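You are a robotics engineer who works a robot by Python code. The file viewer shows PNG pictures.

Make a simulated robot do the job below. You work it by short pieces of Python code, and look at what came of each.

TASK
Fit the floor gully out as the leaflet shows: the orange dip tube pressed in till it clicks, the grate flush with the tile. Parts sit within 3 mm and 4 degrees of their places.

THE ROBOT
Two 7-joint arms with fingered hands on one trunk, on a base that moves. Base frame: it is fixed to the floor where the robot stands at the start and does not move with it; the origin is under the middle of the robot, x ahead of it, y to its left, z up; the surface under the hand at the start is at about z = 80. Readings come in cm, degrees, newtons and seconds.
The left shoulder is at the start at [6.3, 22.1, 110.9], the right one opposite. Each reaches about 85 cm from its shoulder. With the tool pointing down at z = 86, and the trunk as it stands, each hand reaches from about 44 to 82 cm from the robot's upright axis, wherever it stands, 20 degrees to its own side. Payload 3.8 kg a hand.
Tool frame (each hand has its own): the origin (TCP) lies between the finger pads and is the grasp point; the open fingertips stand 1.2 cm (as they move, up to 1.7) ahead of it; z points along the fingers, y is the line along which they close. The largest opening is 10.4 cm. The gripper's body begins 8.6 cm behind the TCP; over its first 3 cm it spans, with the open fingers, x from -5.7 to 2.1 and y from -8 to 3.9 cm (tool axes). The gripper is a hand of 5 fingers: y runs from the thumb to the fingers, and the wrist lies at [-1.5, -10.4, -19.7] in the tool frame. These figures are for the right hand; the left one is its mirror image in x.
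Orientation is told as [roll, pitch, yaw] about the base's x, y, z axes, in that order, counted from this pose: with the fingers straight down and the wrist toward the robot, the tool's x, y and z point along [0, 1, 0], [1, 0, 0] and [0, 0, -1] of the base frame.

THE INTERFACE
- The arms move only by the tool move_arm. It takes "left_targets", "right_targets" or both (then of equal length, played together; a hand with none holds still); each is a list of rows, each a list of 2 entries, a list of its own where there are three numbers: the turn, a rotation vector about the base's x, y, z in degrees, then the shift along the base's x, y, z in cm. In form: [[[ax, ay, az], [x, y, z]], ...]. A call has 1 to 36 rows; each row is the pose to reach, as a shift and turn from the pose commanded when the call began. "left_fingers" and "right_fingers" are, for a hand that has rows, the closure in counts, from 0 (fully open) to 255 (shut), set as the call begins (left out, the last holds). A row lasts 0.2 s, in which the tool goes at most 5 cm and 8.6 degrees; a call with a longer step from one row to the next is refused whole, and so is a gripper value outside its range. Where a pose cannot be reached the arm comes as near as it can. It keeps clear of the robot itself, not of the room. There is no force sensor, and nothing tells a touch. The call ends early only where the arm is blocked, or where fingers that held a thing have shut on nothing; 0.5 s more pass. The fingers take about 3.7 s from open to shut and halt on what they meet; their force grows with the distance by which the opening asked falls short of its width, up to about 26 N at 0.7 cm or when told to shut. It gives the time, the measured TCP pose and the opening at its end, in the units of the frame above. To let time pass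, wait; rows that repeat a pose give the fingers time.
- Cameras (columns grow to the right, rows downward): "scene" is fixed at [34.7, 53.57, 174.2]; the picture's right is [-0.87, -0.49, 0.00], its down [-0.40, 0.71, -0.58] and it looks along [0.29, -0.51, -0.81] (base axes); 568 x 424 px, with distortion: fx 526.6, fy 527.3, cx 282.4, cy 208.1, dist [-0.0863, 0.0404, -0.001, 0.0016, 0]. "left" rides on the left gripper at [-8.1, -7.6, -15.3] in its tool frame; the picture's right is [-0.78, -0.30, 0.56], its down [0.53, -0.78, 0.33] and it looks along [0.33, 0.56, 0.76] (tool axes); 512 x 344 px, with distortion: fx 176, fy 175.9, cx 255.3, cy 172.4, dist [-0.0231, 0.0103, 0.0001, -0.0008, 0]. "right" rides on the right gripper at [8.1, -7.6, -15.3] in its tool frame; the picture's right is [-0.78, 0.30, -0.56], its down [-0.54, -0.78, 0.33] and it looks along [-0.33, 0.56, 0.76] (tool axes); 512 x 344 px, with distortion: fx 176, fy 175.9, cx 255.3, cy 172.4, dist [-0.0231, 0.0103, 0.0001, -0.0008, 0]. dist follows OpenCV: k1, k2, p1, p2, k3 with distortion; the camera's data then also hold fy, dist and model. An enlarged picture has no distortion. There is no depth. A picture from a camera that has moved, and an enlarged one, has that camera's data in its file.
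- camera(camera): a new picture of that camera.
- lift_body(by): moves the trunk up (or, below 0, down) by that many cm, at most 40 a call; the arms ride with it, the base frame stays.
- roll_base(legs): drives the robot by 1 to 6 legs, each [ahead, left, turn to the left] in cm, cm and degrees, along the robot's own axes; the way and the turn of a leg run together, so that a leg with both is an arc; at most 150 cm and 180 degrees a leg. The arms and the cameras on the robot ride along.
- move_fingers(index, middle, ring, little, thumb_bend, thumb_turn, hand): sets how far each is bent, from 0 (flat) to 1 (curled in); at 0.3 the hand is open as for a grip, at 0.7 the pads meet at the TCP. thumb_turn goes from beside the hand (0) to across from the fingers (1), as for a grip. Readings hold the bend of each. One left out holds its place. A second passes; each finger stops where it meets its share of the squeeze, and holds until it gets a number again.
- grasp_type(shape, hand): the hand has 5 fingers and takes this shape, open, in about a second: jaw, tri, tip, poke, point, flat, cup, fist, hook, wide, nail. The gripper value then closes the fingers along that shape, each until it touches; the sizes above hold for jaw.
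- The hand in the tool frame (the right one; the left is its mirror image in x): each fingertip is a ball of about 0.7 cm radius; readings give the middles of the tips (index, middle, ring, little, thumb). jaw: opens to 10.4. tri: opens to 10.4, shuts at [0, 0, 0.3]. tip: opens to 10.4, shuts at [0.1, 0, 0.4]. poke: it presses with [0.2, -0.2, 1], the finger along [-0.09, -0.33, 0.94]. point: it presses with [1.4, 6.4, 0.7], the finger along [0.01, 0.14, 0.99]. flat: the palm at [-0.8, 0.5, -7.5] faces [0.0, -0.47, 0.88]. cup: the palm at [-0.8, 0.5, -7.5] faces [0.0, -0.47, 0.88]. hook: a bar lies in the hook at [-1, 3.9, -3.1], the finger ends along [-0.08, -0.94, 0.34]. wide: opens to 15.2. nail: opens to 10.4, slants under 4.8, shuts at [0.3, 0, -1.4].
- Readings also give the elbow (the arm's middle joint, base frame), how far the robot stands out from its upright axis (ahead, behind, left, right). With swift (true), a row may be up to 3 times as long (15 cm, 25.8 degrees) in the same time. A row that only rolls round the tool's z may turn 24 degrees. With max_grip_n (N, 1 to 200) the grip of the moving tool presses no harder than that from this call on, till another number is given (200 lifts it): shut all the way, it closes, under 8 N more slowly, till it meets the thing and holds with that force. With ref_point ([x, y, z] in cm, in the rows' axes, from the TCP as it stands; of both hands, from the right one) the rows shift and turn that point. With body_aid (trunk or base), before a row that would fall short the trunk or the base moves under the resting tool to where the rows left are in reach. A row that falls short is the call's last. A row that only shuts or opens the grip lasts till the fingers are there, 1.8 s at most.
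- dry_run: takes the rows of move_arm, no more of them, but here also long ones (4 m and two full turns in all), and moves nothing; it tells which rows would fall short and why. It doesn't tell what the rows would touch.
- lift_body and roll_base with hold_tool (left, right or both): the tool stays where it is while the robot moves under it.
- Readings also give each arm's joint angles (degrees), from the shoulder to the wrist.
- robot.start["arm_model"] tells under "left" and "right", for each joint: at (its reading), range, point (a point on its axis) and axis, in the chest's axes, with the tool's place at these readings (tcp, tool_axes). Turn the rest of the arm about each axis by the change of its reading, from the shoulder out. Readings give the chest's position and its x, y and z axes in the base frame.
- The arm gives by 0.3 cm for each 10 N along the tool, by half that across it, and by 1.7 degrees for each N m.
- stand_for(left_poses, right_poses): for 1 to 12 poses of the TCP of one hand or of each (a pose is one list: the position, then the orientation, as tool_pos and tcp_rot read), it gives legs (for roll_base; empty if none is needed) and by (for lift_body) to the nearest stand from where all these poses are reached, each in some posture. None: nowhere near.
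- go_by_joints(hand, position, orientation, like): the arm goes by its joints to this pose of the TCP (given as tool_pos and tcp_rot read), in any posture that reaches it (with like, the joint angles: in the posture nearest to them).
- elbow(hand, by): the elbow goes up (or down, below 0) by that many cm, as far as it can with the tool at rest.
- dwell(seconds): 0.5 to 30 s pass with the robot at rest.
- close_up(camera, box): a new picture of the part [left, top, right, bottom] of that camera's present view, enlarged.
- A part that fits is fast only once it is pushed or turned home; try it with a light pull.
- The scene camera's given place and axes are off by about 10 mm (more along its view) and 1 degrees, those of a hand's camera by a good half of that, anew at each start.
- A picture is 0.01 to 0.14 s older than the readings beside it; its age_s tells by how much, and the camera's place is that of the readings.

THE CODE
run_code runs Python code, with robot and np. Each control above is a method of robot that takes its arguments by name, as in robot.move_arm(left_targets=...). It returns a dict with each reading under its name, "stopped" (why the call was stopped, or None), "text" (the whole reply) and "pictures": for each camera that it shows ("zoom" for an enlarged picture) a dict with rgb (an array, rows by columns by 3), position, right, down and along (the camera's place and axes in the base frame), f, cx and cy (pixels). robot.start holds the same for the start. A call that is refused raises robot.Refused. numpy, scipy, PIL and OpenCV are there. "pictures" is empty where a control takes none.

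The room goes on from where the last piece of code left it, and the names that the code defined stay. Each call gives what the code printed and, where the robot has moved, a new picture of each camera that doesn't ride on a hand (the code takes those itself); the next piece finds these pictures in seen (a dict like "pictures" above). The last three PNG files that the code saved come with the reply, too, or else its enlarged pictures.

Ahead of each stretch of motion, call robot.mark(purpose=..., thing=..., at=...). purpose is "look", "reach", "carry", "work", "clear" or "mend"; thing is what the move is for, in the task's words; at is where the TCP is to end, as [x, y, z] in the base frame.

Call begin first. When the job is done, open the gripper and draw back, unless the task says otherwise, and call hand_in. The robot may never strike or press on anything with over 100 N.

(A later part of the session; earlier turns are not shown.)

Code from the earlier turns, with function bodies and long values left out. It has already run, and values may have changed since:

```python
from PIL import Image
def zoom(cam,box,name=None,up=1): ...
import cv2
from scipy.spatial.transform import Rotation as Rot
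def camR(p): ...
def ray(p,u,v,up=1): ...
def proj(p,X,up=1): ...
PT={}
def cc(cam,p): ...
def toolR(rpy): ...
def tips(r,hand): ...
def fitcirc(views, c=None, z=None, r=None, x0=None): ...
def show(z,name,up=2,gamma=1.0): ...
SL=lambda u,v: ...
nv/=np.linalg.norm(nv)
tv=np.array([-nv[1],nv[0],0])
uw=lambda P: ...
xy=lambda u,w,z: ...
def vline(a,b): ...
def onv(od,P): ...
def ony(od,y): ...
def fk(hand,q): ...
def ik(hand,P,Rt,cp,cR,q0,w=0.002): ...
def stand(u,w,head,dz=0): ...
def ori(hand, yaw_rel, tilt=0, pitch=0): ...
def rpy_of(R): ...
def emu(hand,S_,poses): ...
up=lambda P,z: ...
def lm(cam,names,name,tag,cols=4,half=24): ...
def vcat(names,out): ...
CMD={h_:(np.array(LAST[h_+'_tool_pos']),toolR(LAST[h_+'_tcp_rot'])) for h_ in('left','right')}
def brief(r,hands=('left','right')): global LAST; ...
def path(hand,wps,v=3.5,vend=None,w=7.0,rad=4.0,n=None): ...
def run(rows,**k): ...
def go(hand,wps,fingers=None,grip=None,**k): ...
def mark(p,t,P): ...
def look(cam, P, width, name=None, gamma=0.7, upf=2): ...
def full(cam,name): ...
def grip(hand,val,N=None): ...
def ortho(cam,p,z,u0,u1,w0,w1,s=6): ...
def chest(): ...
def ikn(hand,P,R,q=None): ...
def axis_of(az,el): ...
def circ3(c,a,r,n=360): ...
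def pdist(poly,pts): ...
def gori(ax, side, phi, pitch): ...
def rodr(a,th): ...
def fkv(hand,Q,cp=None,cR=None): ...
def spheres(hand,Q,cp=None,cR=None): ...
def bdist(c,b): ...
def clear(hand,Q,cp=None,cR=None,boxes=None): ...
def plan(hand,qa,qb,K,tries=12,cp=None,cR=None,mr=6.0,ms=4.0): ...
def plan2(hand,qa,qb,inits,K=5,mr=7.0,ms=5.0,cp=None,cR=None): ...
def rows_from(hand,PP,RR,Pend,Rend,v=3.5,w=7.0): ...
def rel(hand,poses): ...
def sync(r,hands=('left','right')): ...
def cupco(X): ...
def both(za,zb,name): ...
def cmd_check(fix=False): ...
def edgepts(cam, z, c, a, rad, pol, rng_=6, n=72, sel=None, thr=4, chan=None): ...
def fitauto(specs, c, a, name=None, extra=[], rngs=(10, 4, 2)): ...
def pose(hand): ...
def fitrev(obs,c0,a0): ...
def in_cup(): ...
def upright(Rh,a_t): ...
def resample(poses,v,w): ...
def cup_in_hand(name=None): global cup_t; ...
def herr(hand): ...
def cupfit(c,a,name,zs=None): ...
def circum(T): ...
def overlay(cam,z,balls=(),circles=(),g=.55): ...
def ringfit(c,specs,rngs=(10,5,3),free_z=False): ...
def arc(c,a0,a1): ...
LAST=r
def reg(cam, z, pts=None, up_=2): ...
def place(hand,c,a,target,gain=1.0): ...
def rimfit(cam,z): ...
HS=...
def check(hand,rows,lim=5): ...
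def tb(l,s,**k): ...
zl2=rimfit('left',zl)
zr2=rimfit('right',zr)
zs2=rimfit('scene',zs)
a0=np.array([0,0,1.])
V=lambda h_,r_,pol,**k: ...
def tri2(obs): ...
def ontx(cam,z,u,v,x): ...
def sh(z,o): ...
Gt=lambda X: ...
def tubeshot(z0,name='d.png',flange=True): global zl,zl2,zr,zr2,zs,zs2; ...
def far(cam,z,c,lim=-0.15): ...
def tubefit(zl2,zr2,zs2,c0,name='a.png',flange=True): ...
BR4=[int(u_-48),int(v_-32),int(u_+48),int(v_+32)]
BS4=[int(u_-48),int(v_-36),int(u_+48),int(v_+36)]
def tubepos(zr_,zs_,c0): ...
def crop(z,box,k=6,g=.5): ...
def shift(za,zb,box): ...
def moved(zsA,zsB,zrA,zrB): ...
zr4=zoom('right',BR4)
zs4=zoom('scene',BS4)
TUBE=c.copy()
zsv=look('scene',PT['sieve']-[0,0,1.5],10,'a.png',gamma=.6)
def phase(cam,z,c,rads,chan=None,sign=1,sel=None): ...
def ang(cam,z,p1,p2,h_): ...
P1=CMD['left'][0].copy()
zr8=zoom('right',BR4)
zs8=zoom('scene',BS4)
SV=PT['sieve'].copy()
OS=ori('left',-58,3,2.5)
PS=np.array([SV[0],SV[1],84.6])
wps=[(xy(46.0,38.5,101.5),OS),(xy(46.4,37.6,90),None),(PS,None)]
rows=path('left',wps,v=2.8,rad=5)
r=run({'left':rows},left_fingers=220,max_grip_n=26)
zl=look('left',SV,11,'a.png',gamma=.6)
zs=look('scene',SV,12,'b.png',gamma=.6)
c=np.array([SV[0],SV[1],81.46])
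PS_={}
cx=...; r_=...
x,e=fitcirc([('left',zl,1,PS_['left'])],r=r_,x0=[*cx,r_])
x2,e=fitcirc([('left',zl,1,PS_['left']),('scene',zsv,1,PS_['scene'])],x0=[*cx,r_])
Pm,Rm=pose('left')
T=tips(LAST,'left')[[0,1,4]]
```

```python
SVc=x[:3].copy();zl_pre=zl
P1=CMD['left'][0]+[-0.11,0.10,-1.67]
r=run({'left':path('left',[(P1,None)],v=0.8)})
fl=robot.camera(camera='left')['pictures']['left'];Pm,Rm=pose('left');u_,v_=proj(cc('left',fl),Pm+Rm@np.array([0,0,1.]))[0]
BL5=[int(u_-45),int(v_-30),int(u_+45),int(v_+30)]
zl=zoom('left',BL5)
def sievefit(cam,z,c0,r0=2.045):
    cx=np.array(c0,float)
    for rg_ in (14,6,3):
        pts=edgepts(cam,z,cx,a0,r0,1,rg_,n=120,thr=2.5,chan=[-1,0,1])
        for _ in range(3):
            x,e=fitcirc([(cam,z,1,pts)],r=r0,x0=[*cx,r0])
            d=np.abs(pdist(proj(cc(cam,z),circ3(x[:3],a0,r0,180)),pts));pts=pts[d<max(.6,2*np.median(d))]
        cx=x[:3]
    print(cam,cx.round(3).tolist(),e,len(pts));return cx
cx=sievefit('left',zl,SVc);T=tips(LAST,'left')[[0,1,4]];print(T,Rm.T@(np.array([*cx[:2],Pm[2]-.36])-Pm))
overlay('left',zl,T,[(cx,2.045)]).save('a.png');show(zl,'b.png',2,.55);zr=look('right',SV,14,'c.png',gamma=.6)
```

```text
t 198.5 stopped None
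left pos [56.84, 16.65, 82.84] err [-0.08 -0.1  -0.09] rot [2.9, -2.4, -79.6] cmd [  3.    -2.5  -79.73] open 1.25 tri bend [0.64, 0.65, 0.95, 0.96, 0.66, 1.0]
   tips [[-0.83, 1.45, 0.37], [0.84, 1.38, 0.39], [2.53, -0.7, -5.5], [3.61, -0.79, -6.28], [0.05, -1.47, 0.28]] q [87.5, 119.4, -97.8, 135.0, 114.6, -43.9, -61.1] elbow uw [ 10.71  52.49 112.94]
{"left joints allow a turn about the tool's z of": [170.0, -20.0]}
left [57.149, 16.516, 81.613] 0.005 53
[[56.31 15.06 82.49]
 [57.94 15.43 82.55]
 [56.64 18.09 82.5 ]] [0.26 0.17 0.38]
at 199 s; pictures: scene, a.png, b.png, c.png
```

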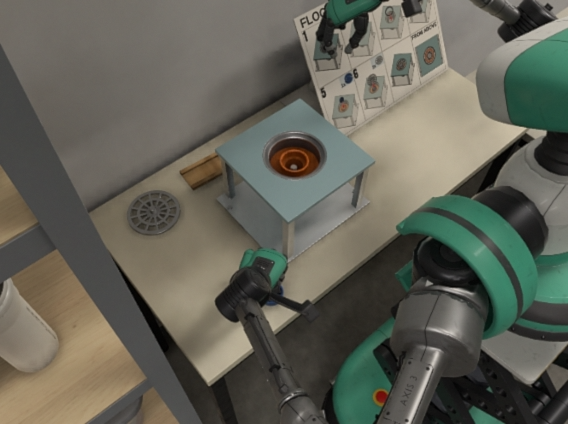

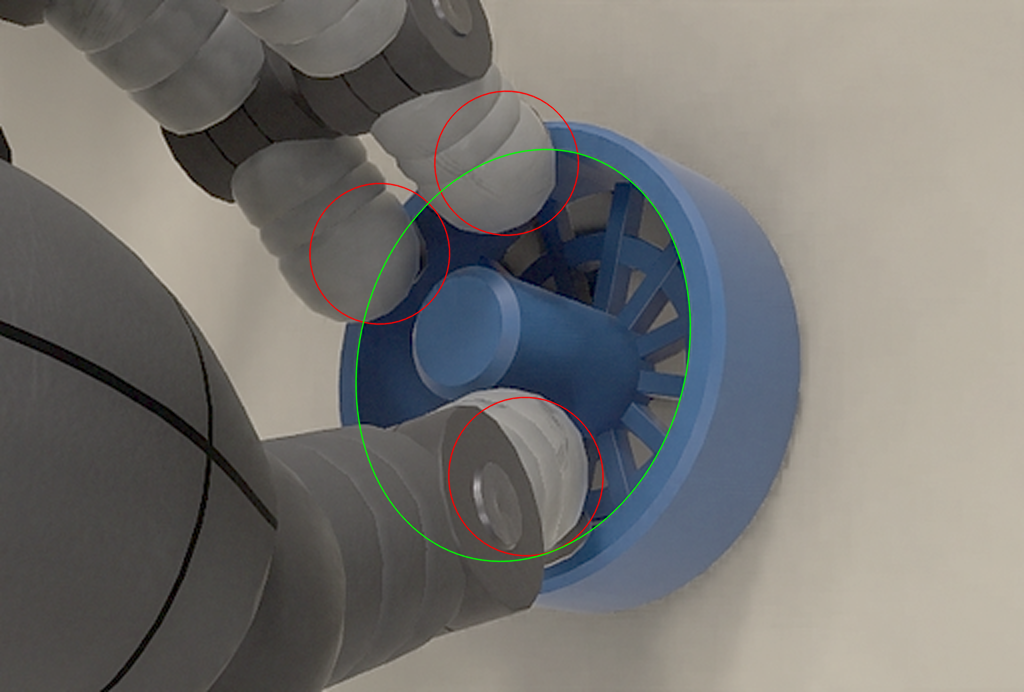

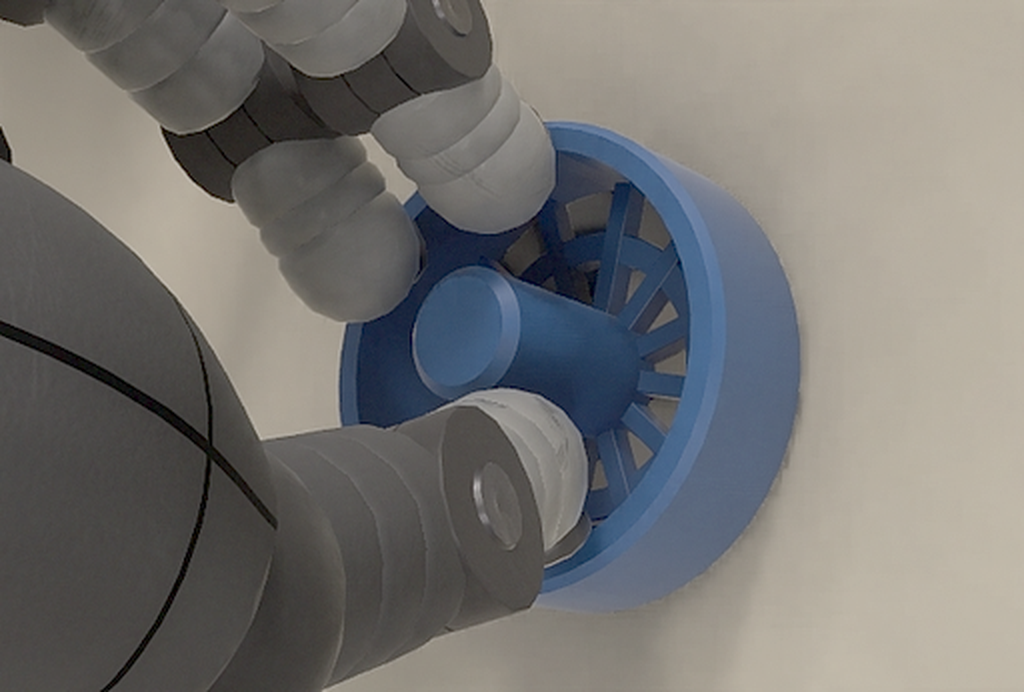

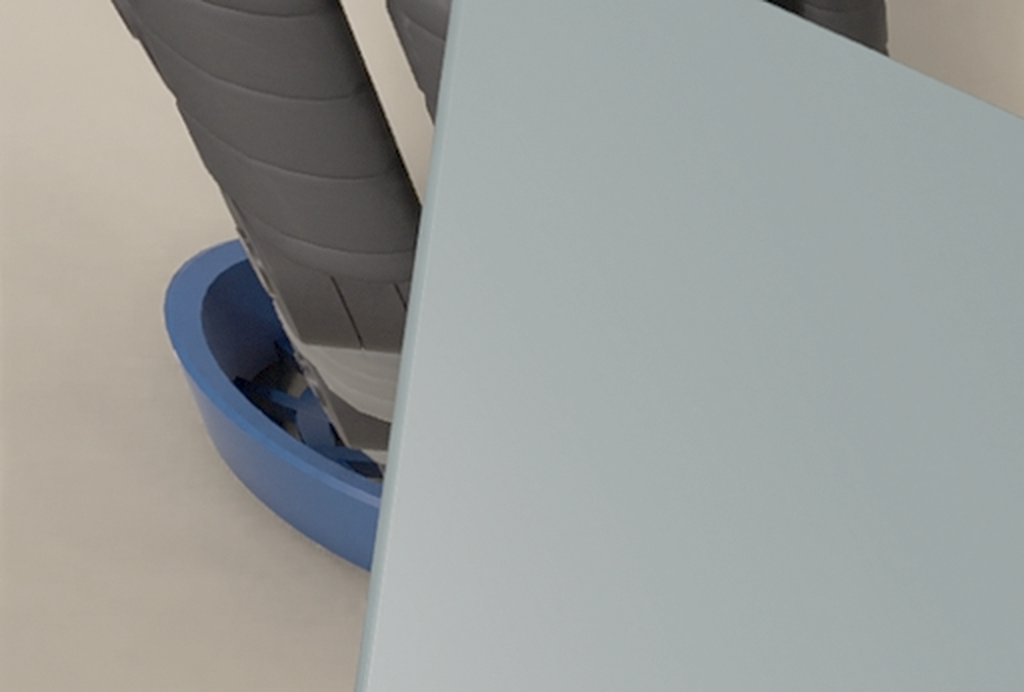

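```python
def zt_(box):
    r=robot.close_up(camera='left',box=box);z=r['pictures']['zoom']
    return z,r
zl,rr_=zt_(BL5);print(rr_.get('left_tool_pos'),rr_.get('left_tcp_rot'),rr_.get('left_fingertips'),zl['position'])
Pm,Rm=(np.array(rr_['left_tool_pos']),toolR(rr_['left_tcp_rot'])) if 'left_tool_pos' in rr_ else pose('left')
cx=sievefit('left',zl,SVc)
print('cam in tool',Rm.T@(np.array(zl['position'])-Pm),Rm.T@(cc('left',zl)['position']-Pm))
Tt=np.array([[-.83,1.42,.39],[.84,1.38,.45],[0.03,-1.48,.28]]);T=Pm+Tt@Rm.T
for dz_ in (-.15,0,.15):
    X=[]
    for (u,v),t in zip(((488,165),(350,253),(511,468)),T):
        o,d=ray(cc('left',zl),u,v,2);X.append(o+d*(t[2]+dz_-o[2])/d[2])
    X=np.array(X);Rz=ori('left',-58)
    print(dz_,'tips rel post',((X-cx)@Rz).round(2).tolist(),np.linalg.norm((X-cx)[:,:2],axis=1))
```

```text
None None None [46.71 23.15 97.44]
left [57.144, 16.519, 81.621] 0.004 53
cam in tool [ -8.02  -7.6  -15.36] [ -8.03  -7.75 -15.27]
-0.15 tips rel post [[-0.79, 1.49, -0.7], [1.06, 1.55, -0.72], [-0.0, -1.43, -0.73]] [1.69 1.88 1.43]
0 tips rel post [[-0.88, 1.39, -0.85], [0.96, 1.45, -0.87], [-0.09, -1.5, -0.88]] [1.65 1.74 1.51]
0.15 tips rel post [[-0.96, 1.29, -1.0], [0.86, 1.35, -1.02], [-0.18, -1.57, -1.03]] [1.61 1.6  1.59]
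at 199 s; pictures: 753_zoom.png
```

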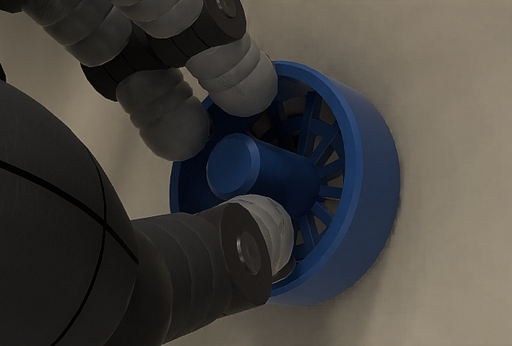

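```python
za=zl
P1=CMD['left'][0]+ori('left',-58)@np.array([0,-0.08,0.27])
r=run({'left':path('left',[(P1,None)],n=2)},left_fingers=229)
zb=zoom('left',BL5);c1=sievefit('left',zb,cx)
r=grip('left',255,3.5)
zc=zoom('left',BL5);c2=sievefit('left',zc,cx)
def intool(z,X):
    # point in the tool frame, by way of the camera's own pose
    Rc=camR(z);return CT_[0]+CT_[1].T@(Rc@(X-np.array(z['position'])))
CT_=(np.array([-8.1,-7.6,-15.3]),camR(za)@Rm)
print(intool(za,cx),intool(zb,c1),intool(zc,c2))
show(zc,'a.png',2,.55);both(zb,zc,'b.png')
```

```text
t 199.2 stopped None
left pos [56.87, 16.91, 82.66] err [-0.04  0.08  0.  ] rot [2.9, -2.4, -79.6] cmd [  3.    -2.5  -79.73] open 0.95 tri bend [0.66, 0.66, 0.95, 0.96, 0.67, 1.0]
   tips [[-0.77, 1.17, 0.5], [0.89, 1.2, 0.38], [2.53, -0.7, -5.5], [3.61, -0.79, -6.28], [0.01, -1.29, 0.29]] q [87.4, 119.3, -98.1, 134.7, 114.7, -43.7, -61.6] elbow uw [ 10.63  52.35 113.25]
{"left joints allow a turn about the tool's z of": [170.0, -20.0]}
left [57.065, 16.503, 81.664] 0.004 50
t 200.4 stopped None
left pos [56.87, 16.91, 82.66] err [-0.04  0.08  0.  ] rot [2.9, -2.4, -79.6] cmd [  3.    -2.5  -79.73] open 0.43 tri bend [0.67, 0.68, 0.98, 0.99, 0.69, 1.0]
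   tips [[-0.87, 1.03, 0.43], [0.87, 1.04, 0.43], [2.52, -0.73, -5.95], [3.58, -0.82, -6.6], [-0.01, -0.97, 0.34]] q [87.4, 119.3, -98.1, 134.7, 114.7, -43.7, -61.5] elbow uw [ 10.63  52.35 113.25]
{"left joints allow a turn about the tool's z of": [170.0, -20.0]}
left [57.091, 16.439, 81.655] 0.005 49
[0.14 0.14 1.29] [0.07 0.26 1.08] [0.08 0.33 1.1 ]
at 200 s; pictures: scene, a.png, b.png
```

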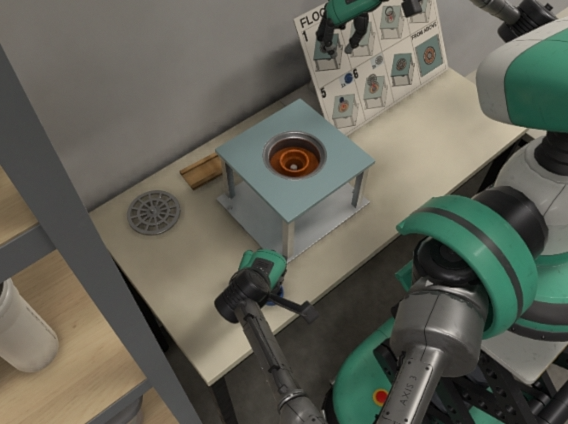

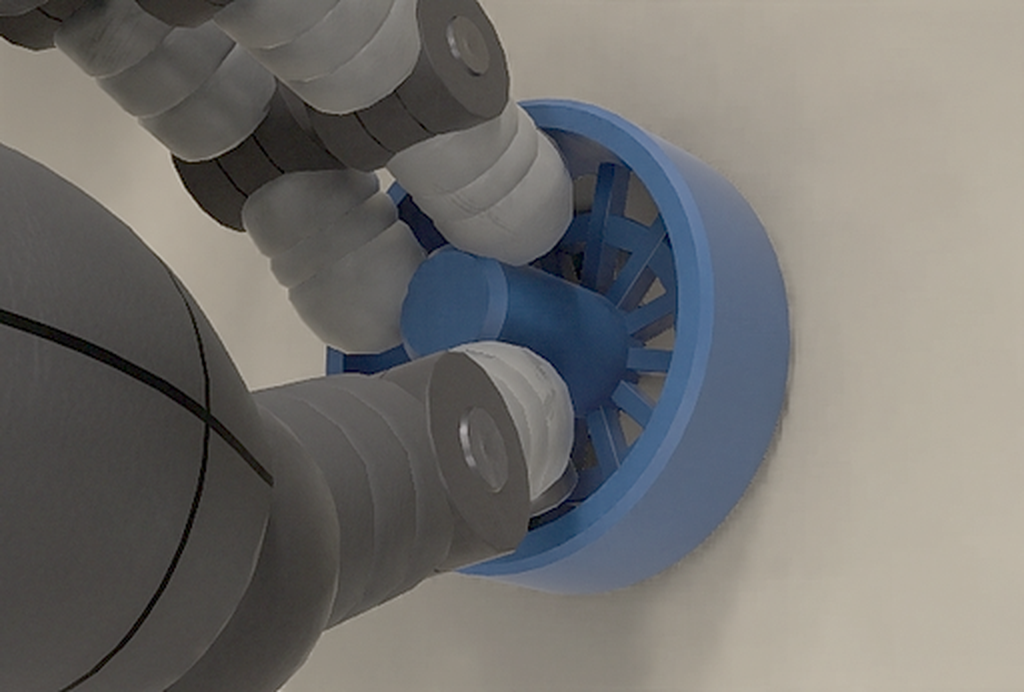

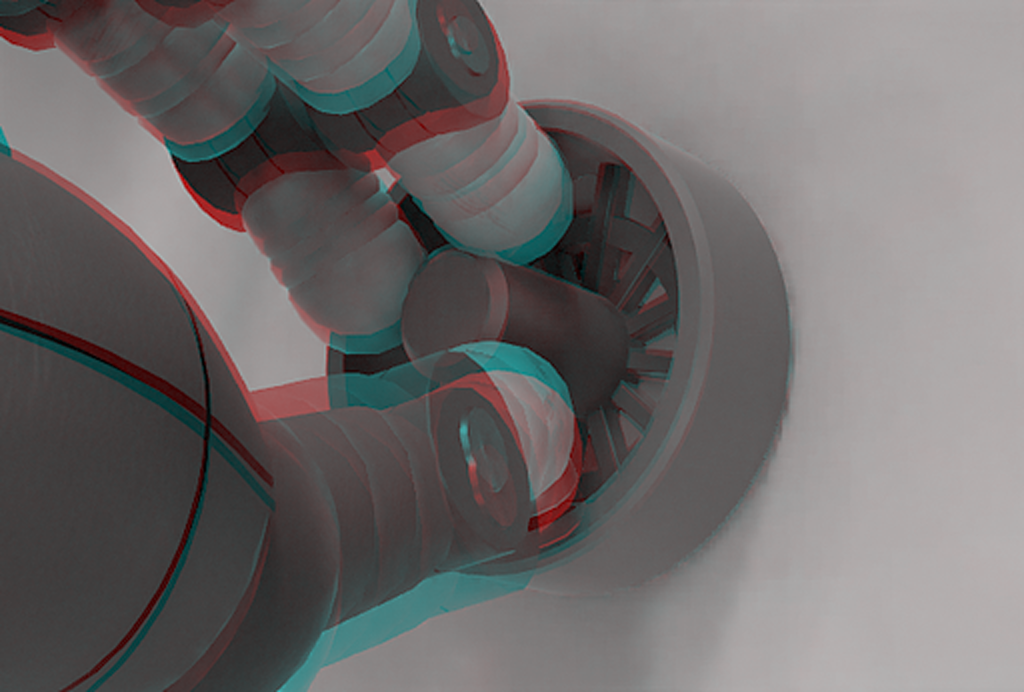

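```python
mark('carry','blue sieve',[TUBE[0],TUBE[1],94.85])
P1=CMD['left'][0]+[0,0,1.5]
r=run({'left':path('left',[(P1,None)],v=0.8)})
zd=zoom('left',BL5);c3=sievefit('left',zd,c2+[0,0,1.5]);print(intool(zc,c2),intool(zd,c3))
show(zd,'a.png',2,.55);both(zc,zd,'b.png')
```

```text
t 201.8 stopped None
left pos [56.85, 16.92, 84.25] err [-0.06  0.09  0.09] rot [2.9, -2.4, -79.6] cmd [  3.    -2.5  -79.73] open 0.43 tri bend [0.67, 0.68, 0.99, 1.0, 0.69, 1.0]
   tips [[-0.87, 1.03, 0.43], [0.87, 1.04, 0.43], [2.56, -0.61, -6.05], [3.59, -0.66, -6.78], [-0.01, -0.97, 0.34]] q [88.0, 120.6, -95.6, 135.7, 115.7, -46.0, -60.4] elbow uw [ 10.42  52.35 113.11]
{"left joints allow a turn about the tool's z of": [170.0, -20.0]}
left [57.103, 16.431, 83.226] 0.006 47
[0.08 0.33 1.1 ] [0.07 0.32 1.08]
at 202 s; pictures: scene, a.png, b.png
```

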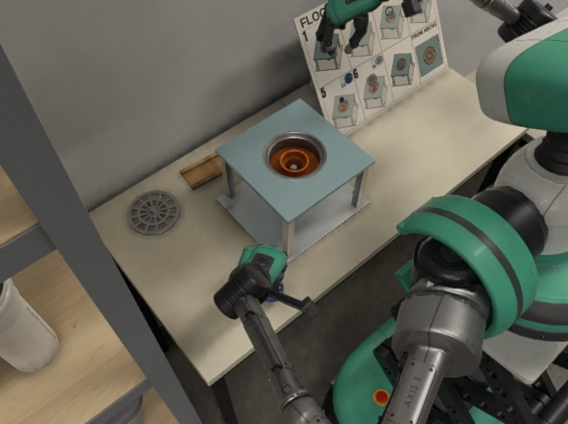

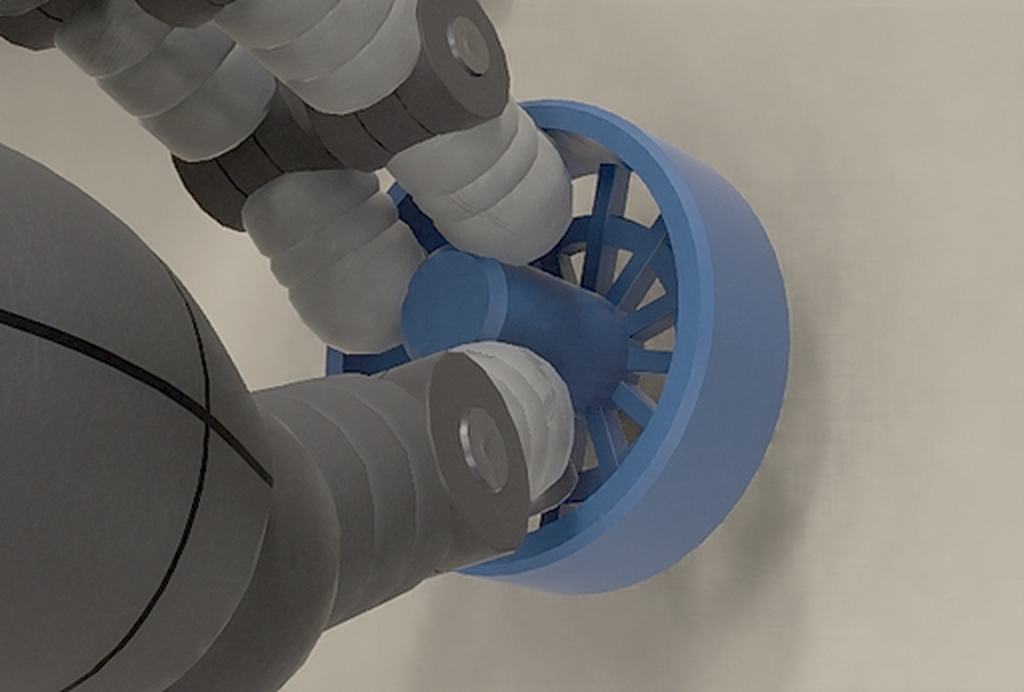

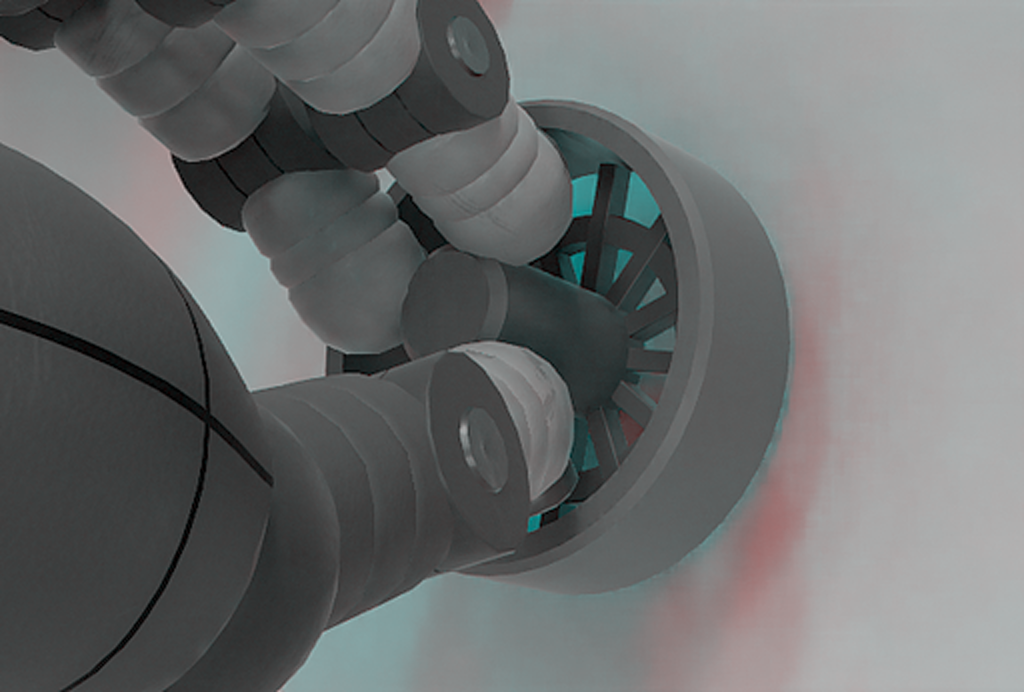

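```python
OS2=ori('left',-55,3,2.5)
Pg=np.array([TUBE[0],TUBE[1],96.0])-OS2@np.array([-0.05,0.17,1.08])
wps=[(xy(47.0,37.4,101.3),None),(np.array([Pg[0],Pg[1],100.8]),OS2),(Pg,None)]
rows=path('left',wps,v=2.2,rad=3.5)
for rw in rows:
    P=CMD['left'][0]+rw[1]; print(np.round(uw(P),1),end=' ')
if check('left',rows):
    r=run({'left':rows})
    ze=zoom('left',BL5);both(zd,ze,'c.png')
    tubeshot(None)
```

```text
[46.7 36.6 84.7] [46.8 36.7 86.3] [46.8 36.8 88.4] [46.8 36.9 90.6] [46.9 37.  92.7] [46.9 37.1 94.9] [46.9 37.2 97. ] [47.  37.2 99. ] [ 47.5  36.7 100.4] [ 48.3  35.6 101.1] [ 49.6  34.  101.2] [ 50.8  32.3 101.2] [ 52.1  30.6 101.1] [ 53.4  28.9 101.1] [ 54.7  27.2 101. ] [ 56.   25.5 101. ] [ 57.3  23.7 100.9] [ 58.6  22.  100.9] [ 59.8  20.3 100.8] [ 60.7  19.2 100. ] [60.8 19.  98.5] [60.8 19.  97.4] [60.8 19.  97.1] end q [ 91.  73. -69. 127.  93. -61.  -2.] {'table': (3.0, (0, 8)), 'stand': (-0.1, (12, 8)), 'shelf': (2.7, (10, 2))}
23 every row is in reach

t 206.8 stopped None
left pos [63.68, -4.69, 96.97] err [ 0.13  0.02 -0.1 ] rot [2.8, -2.5, -76.6] cmd [  3.    -2.5  -76.73] open 0.56 tri bend [0.67, 0.68, 0.99, 1.0, 0.68, 1.0]
   tips [[-0.87, 1.03, 0.43], [0.87, 1.04, 0.43], [2.48, -0.66, -6.21], [3.59, -0.66, -6.78], [0.01, -1.08, 0.33]] q [88.4, 72.9, -66.6, 126.7, 92.3, -61.7, -1.8] elbow uw [ 33.1   52.72 109.66]
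{"left joints allow a turn about the tool's z of": [180.0, -180.0]}
left rim offset [ 0.17 -0.13  0.  ] 82 0.01
right rim offset [0.13 0.16 0.  ] 96 0.02
scene rim offset [0.04 0.   0.  ] 66 0.009
at 207 s; pictures: scene, c.png, a.png, b.png
```

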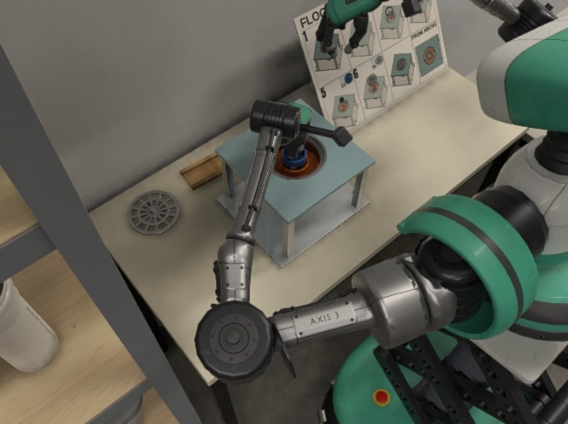

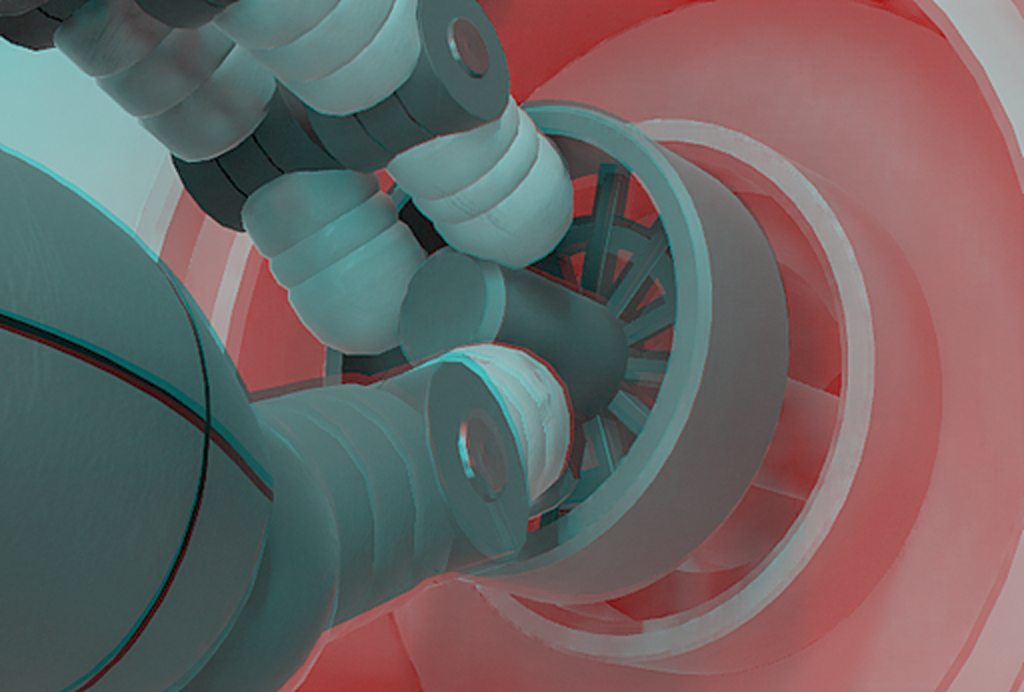

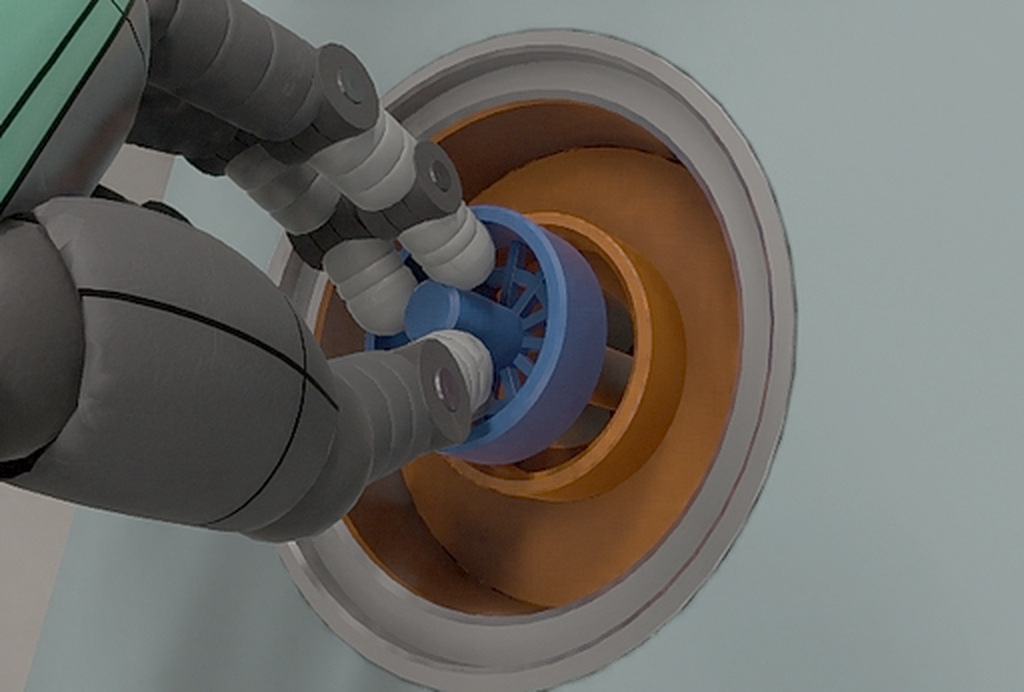

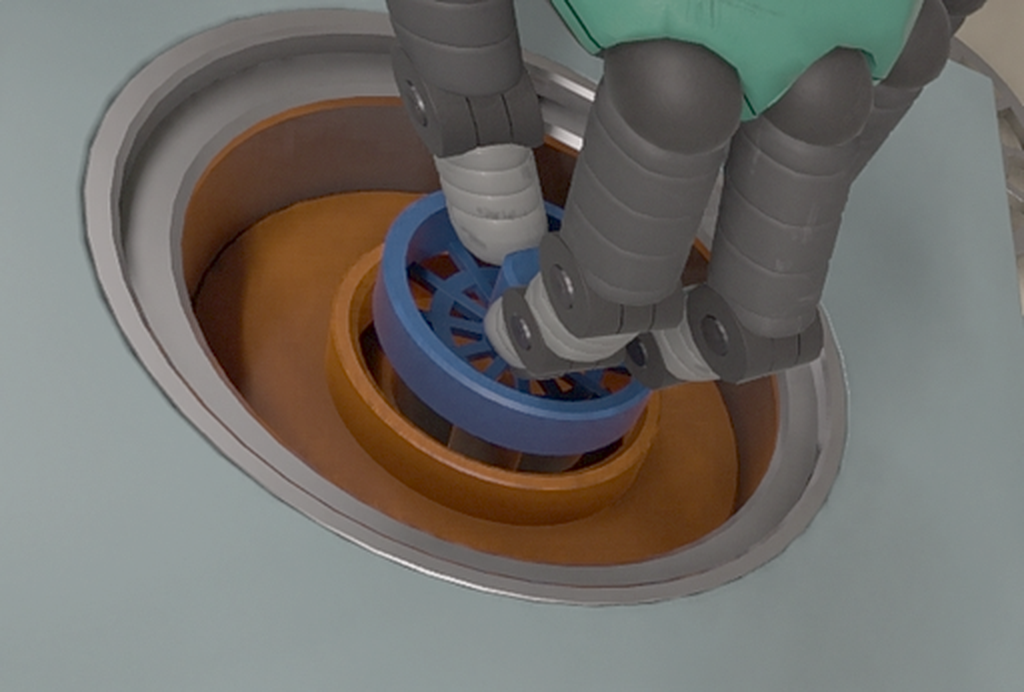

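```python
BLU=[-1,0,1]
def near(cam,z,c,lim=0.1):
    f=far(cam,z,c,lim);return lambda X,p:not f(X,p)
def svfit(c0,name=None,bottom=True,cams=('left','right','scene')):
    sp=[]
    for cam,z in (('left',zl2),('right',zr2),('scene',zs2)):
        if cam not in cams: continue
        sp.append((cam,z,0,2.045,1,dict(n=90,thr=3,chan=[0,0,1])))
        if bottom: sp.append((cam,z,-1.48,2.37,-1,dict(n=90,thr=4,chan=BLU,sel=near(cam,z,c0))))
    c,a,e=fitauto(sp,c0,a0,name,rngs=(6,3,2));print(c,c-TUBE,np.degrees(a[:2]),e);return c,a
c0=np.array([TUBE[0],TUBE[1],96.0])
svfit(c0,cams=('left',));svfit(c0,cams=('right',));svfit(c0,cams=('right','scene'))
c,a=svfit(c0,'l.png',cams=('left','right'));c,a=svfit(c0)
# collar top edges in the same pictures
for cams in (('left','right'),('left','right','scene')):
    Vw=[(cam,z,1,edgepts(cam,z,TUBE+[0,0,1.5],a0,2.55,1,4,n=90,thr=4,chan=[1,0,0],sel=near(cam,z,TUBE,0.0))) for cam,z in (('left',zl2),('right',zr2),('scene',zs2)) if cam in cams]
    print(fitcirc(Vw,x0=[*TUBE[:2],93.74,2.55]))
print('phase',phase('left',ze,sievefit('left',ze,c+[.17,-.13,0])-[0,0,1.35],[1.0,1.7],BLU,sel=lambda t:(t>200)&(t<330)))
show(zs,'m.png',2,.6)
```

```text
[63.63 -4.95 96.05] [ 0.02 -0.04  3.81] [ 0.23 -2.8 ] 0.008
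[63.68 -5.01 95.86] [ 0.07 -0.1   3.62] [ 0.49 -2.34] 0.01
[63.69 -5.01 95.87] [ 0.08 -0.1   3.63] [ 0.31 -3.1 ] 0.01
[63.69 -5.01 95.88] [ 0.09 -0.1   3.64] [ 0.61 -3.16] 0.011
[63.69 -5.01 95.88] [ 0.09 -0.1   3.64] [ 0.45 -3.17] 0.009
(array([63.58, -4.94, 93.87,  2.58]), 0.034)
(array([63.6 , -4.92, 93.83,  2.58]), 0.032)
left [63.894, -5.183, 95.898] 0.01 45
phase (np.float64(-3.6), np.float64(2.9))
at 207 s; pictures: l.png, m.png
```

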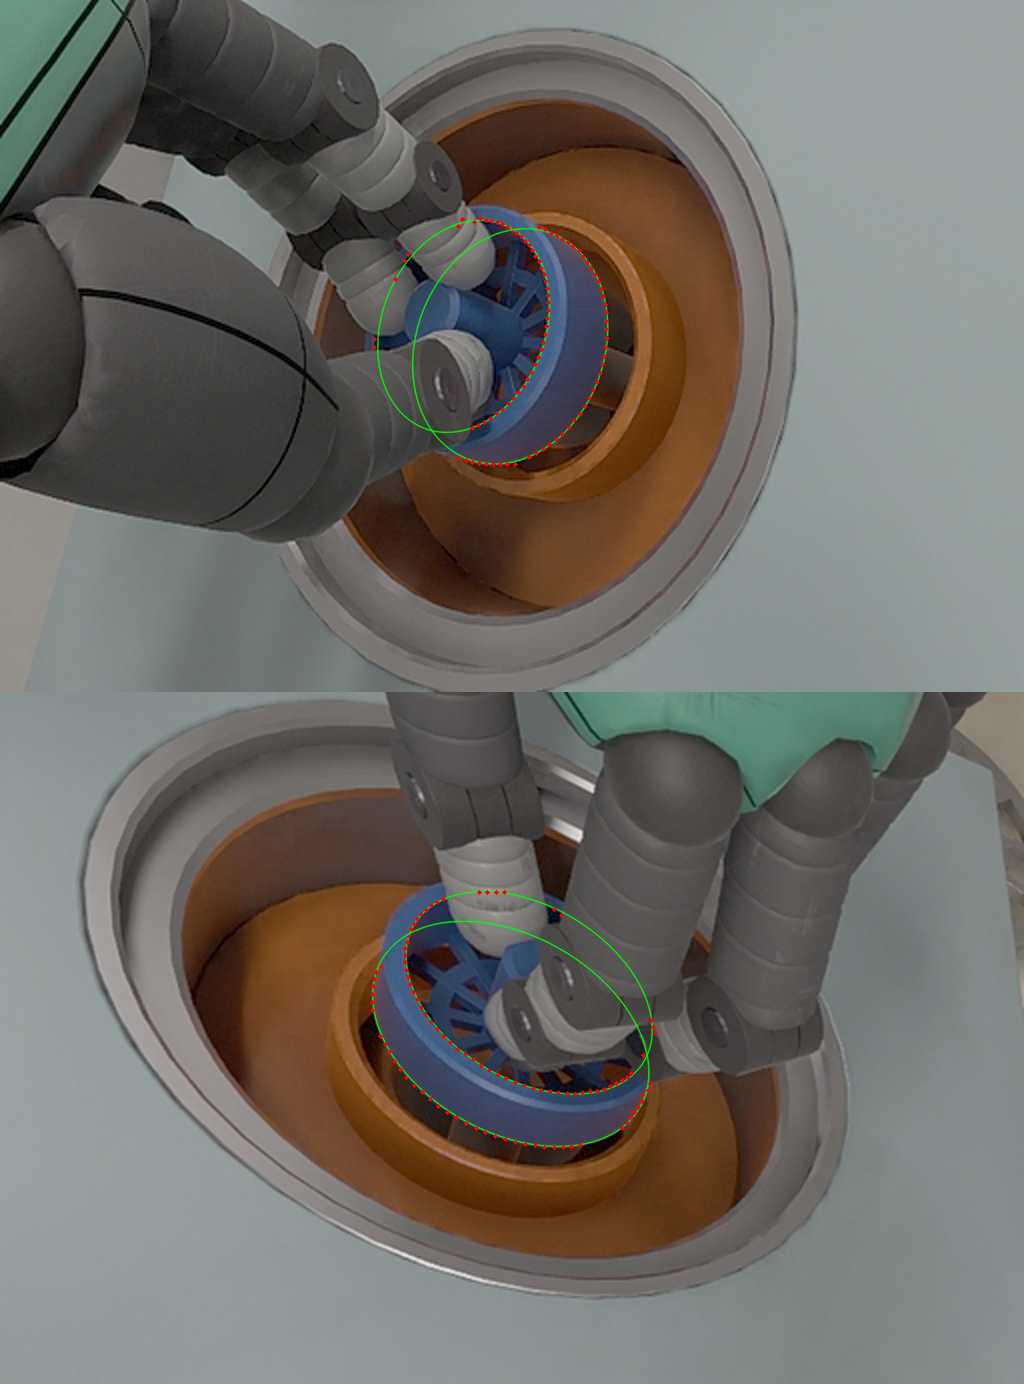

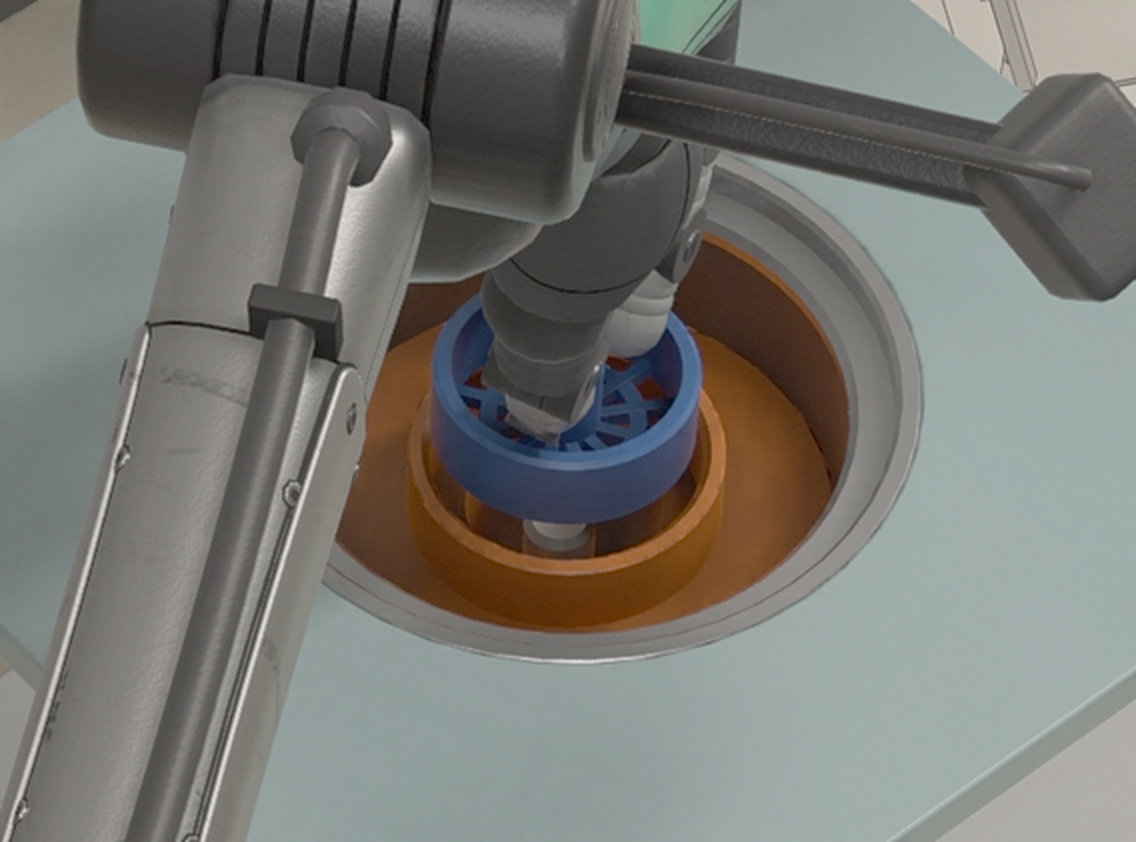

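```python
def polar(cam,z,c,a,rads):
    q=cc(cam,z);th=np.radians(np.arange(0,360,.5));R_=Rot.from_rotvec(np.cross([0,0,1],a)).as_matrix()
    X=c+np.array(rads)[:,None,None]*((np.cos(th)[:,None]*nv+np.sin(th)[:,None]*tv)@R_.T)[None];uv=proj(q,X.reshape(-1,3)).reshape(len(rads),-1,2).astype(np.float32)
    im=cv2.remap((255*(z['rgb']/255.)**.5).astype('uint8'),uv[...,0],uv[...,1],cv2.INTER_CUBIC);im=cv2.resize(im,None,fx=2,fy=2,interpolation=cv2.INTER_CUBIC)
    im[::4,::120]=(0,255,0);im[1::4,::120]=(0,255,0);return im
zq=look('right',c,8);zq=sh(zq,np.array(zr2['position'])-zr['position']);zq2=look('scene',c,8);zq2=sh(zq2,np.array(zs2['position'])-zs['position'])
zq3=sh(ze,np.array(zl2['position'])-zl['position'])
Image.fromarray(np.vstack([polar(cam,z,c-1.38*a,a,np.linspace(.6,2.05,90)) for cam,z in (('left',zq3),('right',zq),('scene',zq2))]+[polar('scene',zsv,np.array([57.106,16.605,81.46-1.38]),a0,np.linspace(.6,2.05,90))])).save('n.png')
```

```text
at 207 s; pictures: n.png
```

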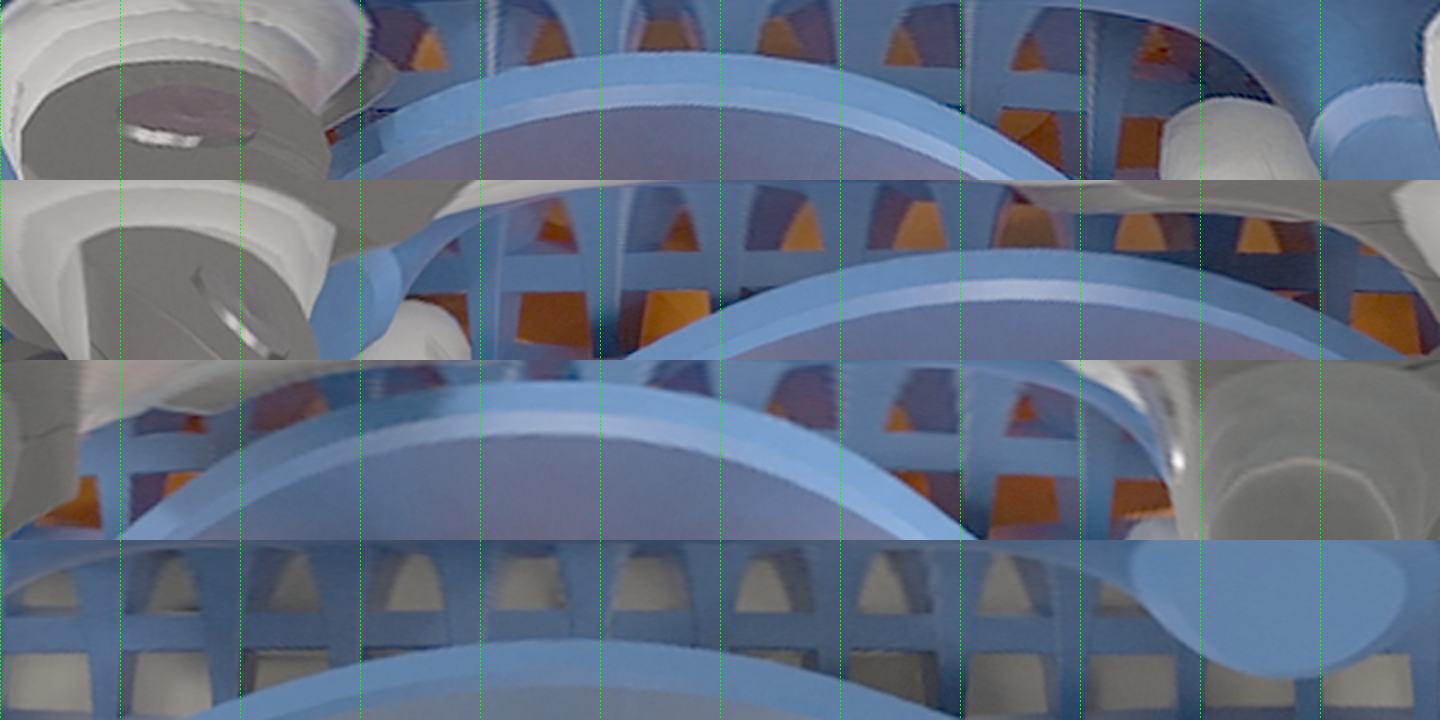

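```python
def placeyaw(hand,c,a,target,dyaw,gain=1.0):
    dR=(Rot.from_euler('z',dyaw,degrees=True)*Rot.from_rotvec(np.cross(a,[0,0,1])*gain)).as_matrix()
    return target+dR@(CMD[hand][0]-c),dR@CMD[hand][1]
P1,R1=placeyaw('left',c,a,np.array([63.60,-4.925,95.48]),-2.0,0.95)
r=run({'left':path('left',[(P1,R1)],n=3)})
tubeshot(None);c,a=svfit(np.array([63.60,-4.925,95.48]),'l.png');zf=zoom('left',BL5);both(ze,zf,'a.png');show(zs,'b.png',2,.6)
```

```text
t 207.7 stopped None
left pos [63.44, -4.58, 96.57] err [-0.02 -0.03 -0.09] rot [2.7, -5.8, -78.2] cmd [  2.73  -5.53 -78.71] open 0.56 tri bend [0.67, 0.68, 0.99, 1.0, 0.68, 1.0]
   tips [[-0.87, 1.03, 0.43], [0.87, 1.04, 0.43], [2.48, -0.66, -6.21], [3.59, -0.66, -6.78], [0.01, -1.08, 0.33]] q [86.2, 75.9, -66.2, 127.6, 94.8, -56.9, -6.4] elbow uw [ 32.11  53.47 109.44]
{"left joints allow a turn about the tool's z of": [180.0, -160.0]}
left rim offset [ 0.14 -0.06  0.  ] 81 0.019
right rim offset [0.13 0.15 0.  ] 97 0.021
scene rim offset [ 0.04 -0.01  0.  ] 58 0.009
[63.57 -4.86 95.53] [-0.03  0.05  3.29] [ 0.32 -0.03] 0.01
at 208 s; pictures: scene, a.png, b.png
```

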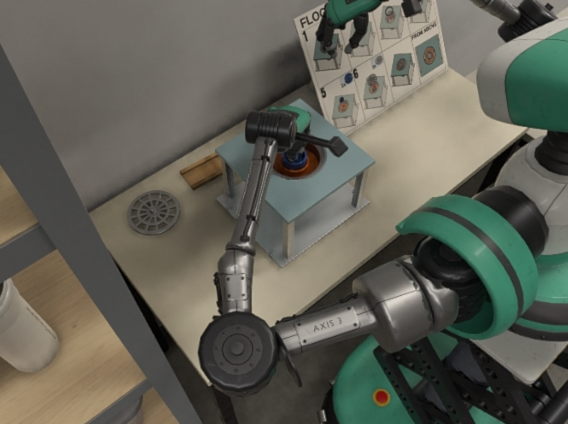

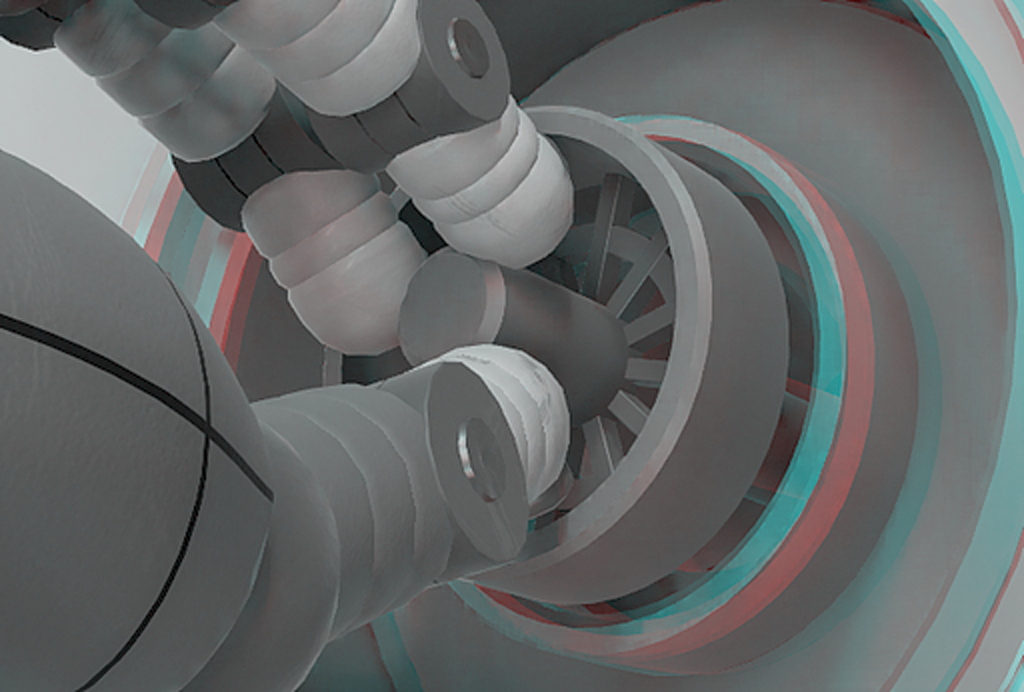

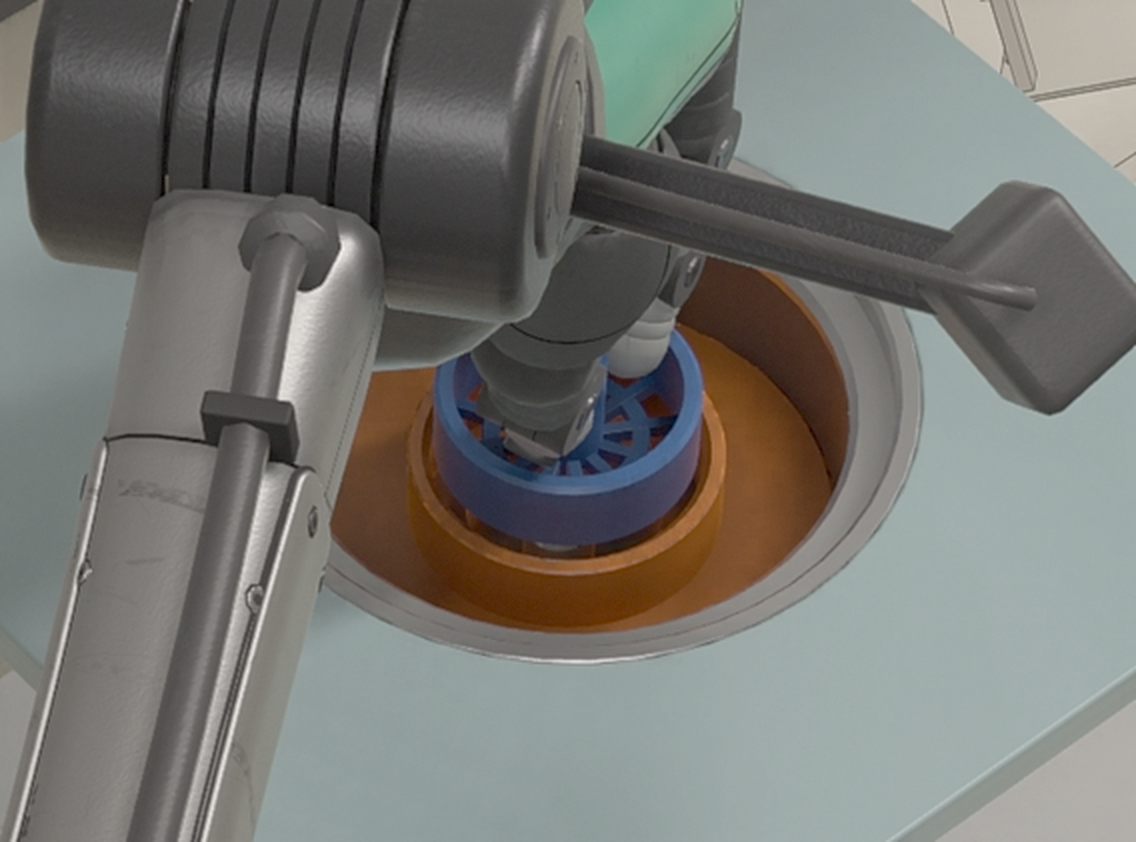

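```python
rows=[[[0,0,0],[0.03,-0.06,dz_]] for dz_ in (-0.12,-0.4,-0.8,-1.2,-1.5,-1.67,-1.74)]
r=run({'left':rows})
tubeshot(None);c,a=svfit(np.array([63.60,-4.925,93.82]),None,bottom=False);zg=zoom('left',BL5);both(zf,zg,'c.png')
```

```text
t 209.3 stopped None
left pos [63.55, -4.68, 94.95] err [ 0.06 -0.07  0.03] rot [2.7, -5.8, -78.3] cmd [  2.73  -5.53 -78.71] open 0.56 tri bend [0.67, 0.68, 0.99, 1.0, 0.68, 1.0]
   tips [[-0.87, 1.03, 0.43], [0.87, 1.04, 0.43], [2.48, -0.66, -6.21], [3.59, -0.66, -6.78], [0.01, -1.08, 0.33]] q [84.3, 76.2, -67.3, 127.9, 93.0, -54.9, -6.7] elbow uw [ 31.71  53.45 109.34]
{"left joints allow a turn about the tool's z of": [180.0, -180.0]}
left rim offset [0.11 0.01 0.  ] 78 0.009
right rim offset [0.14 0.16 0.  ] 100 0.028
scene rim offset [ 0.04 -0.    0.  ] 60 0.009
[63.62 -4.88 93.94] [0.02 0.03 1.7 ] [-0.83 -0.16] 0.01
at 209 s; pictures: scene, a.png, b.png, c.png
```

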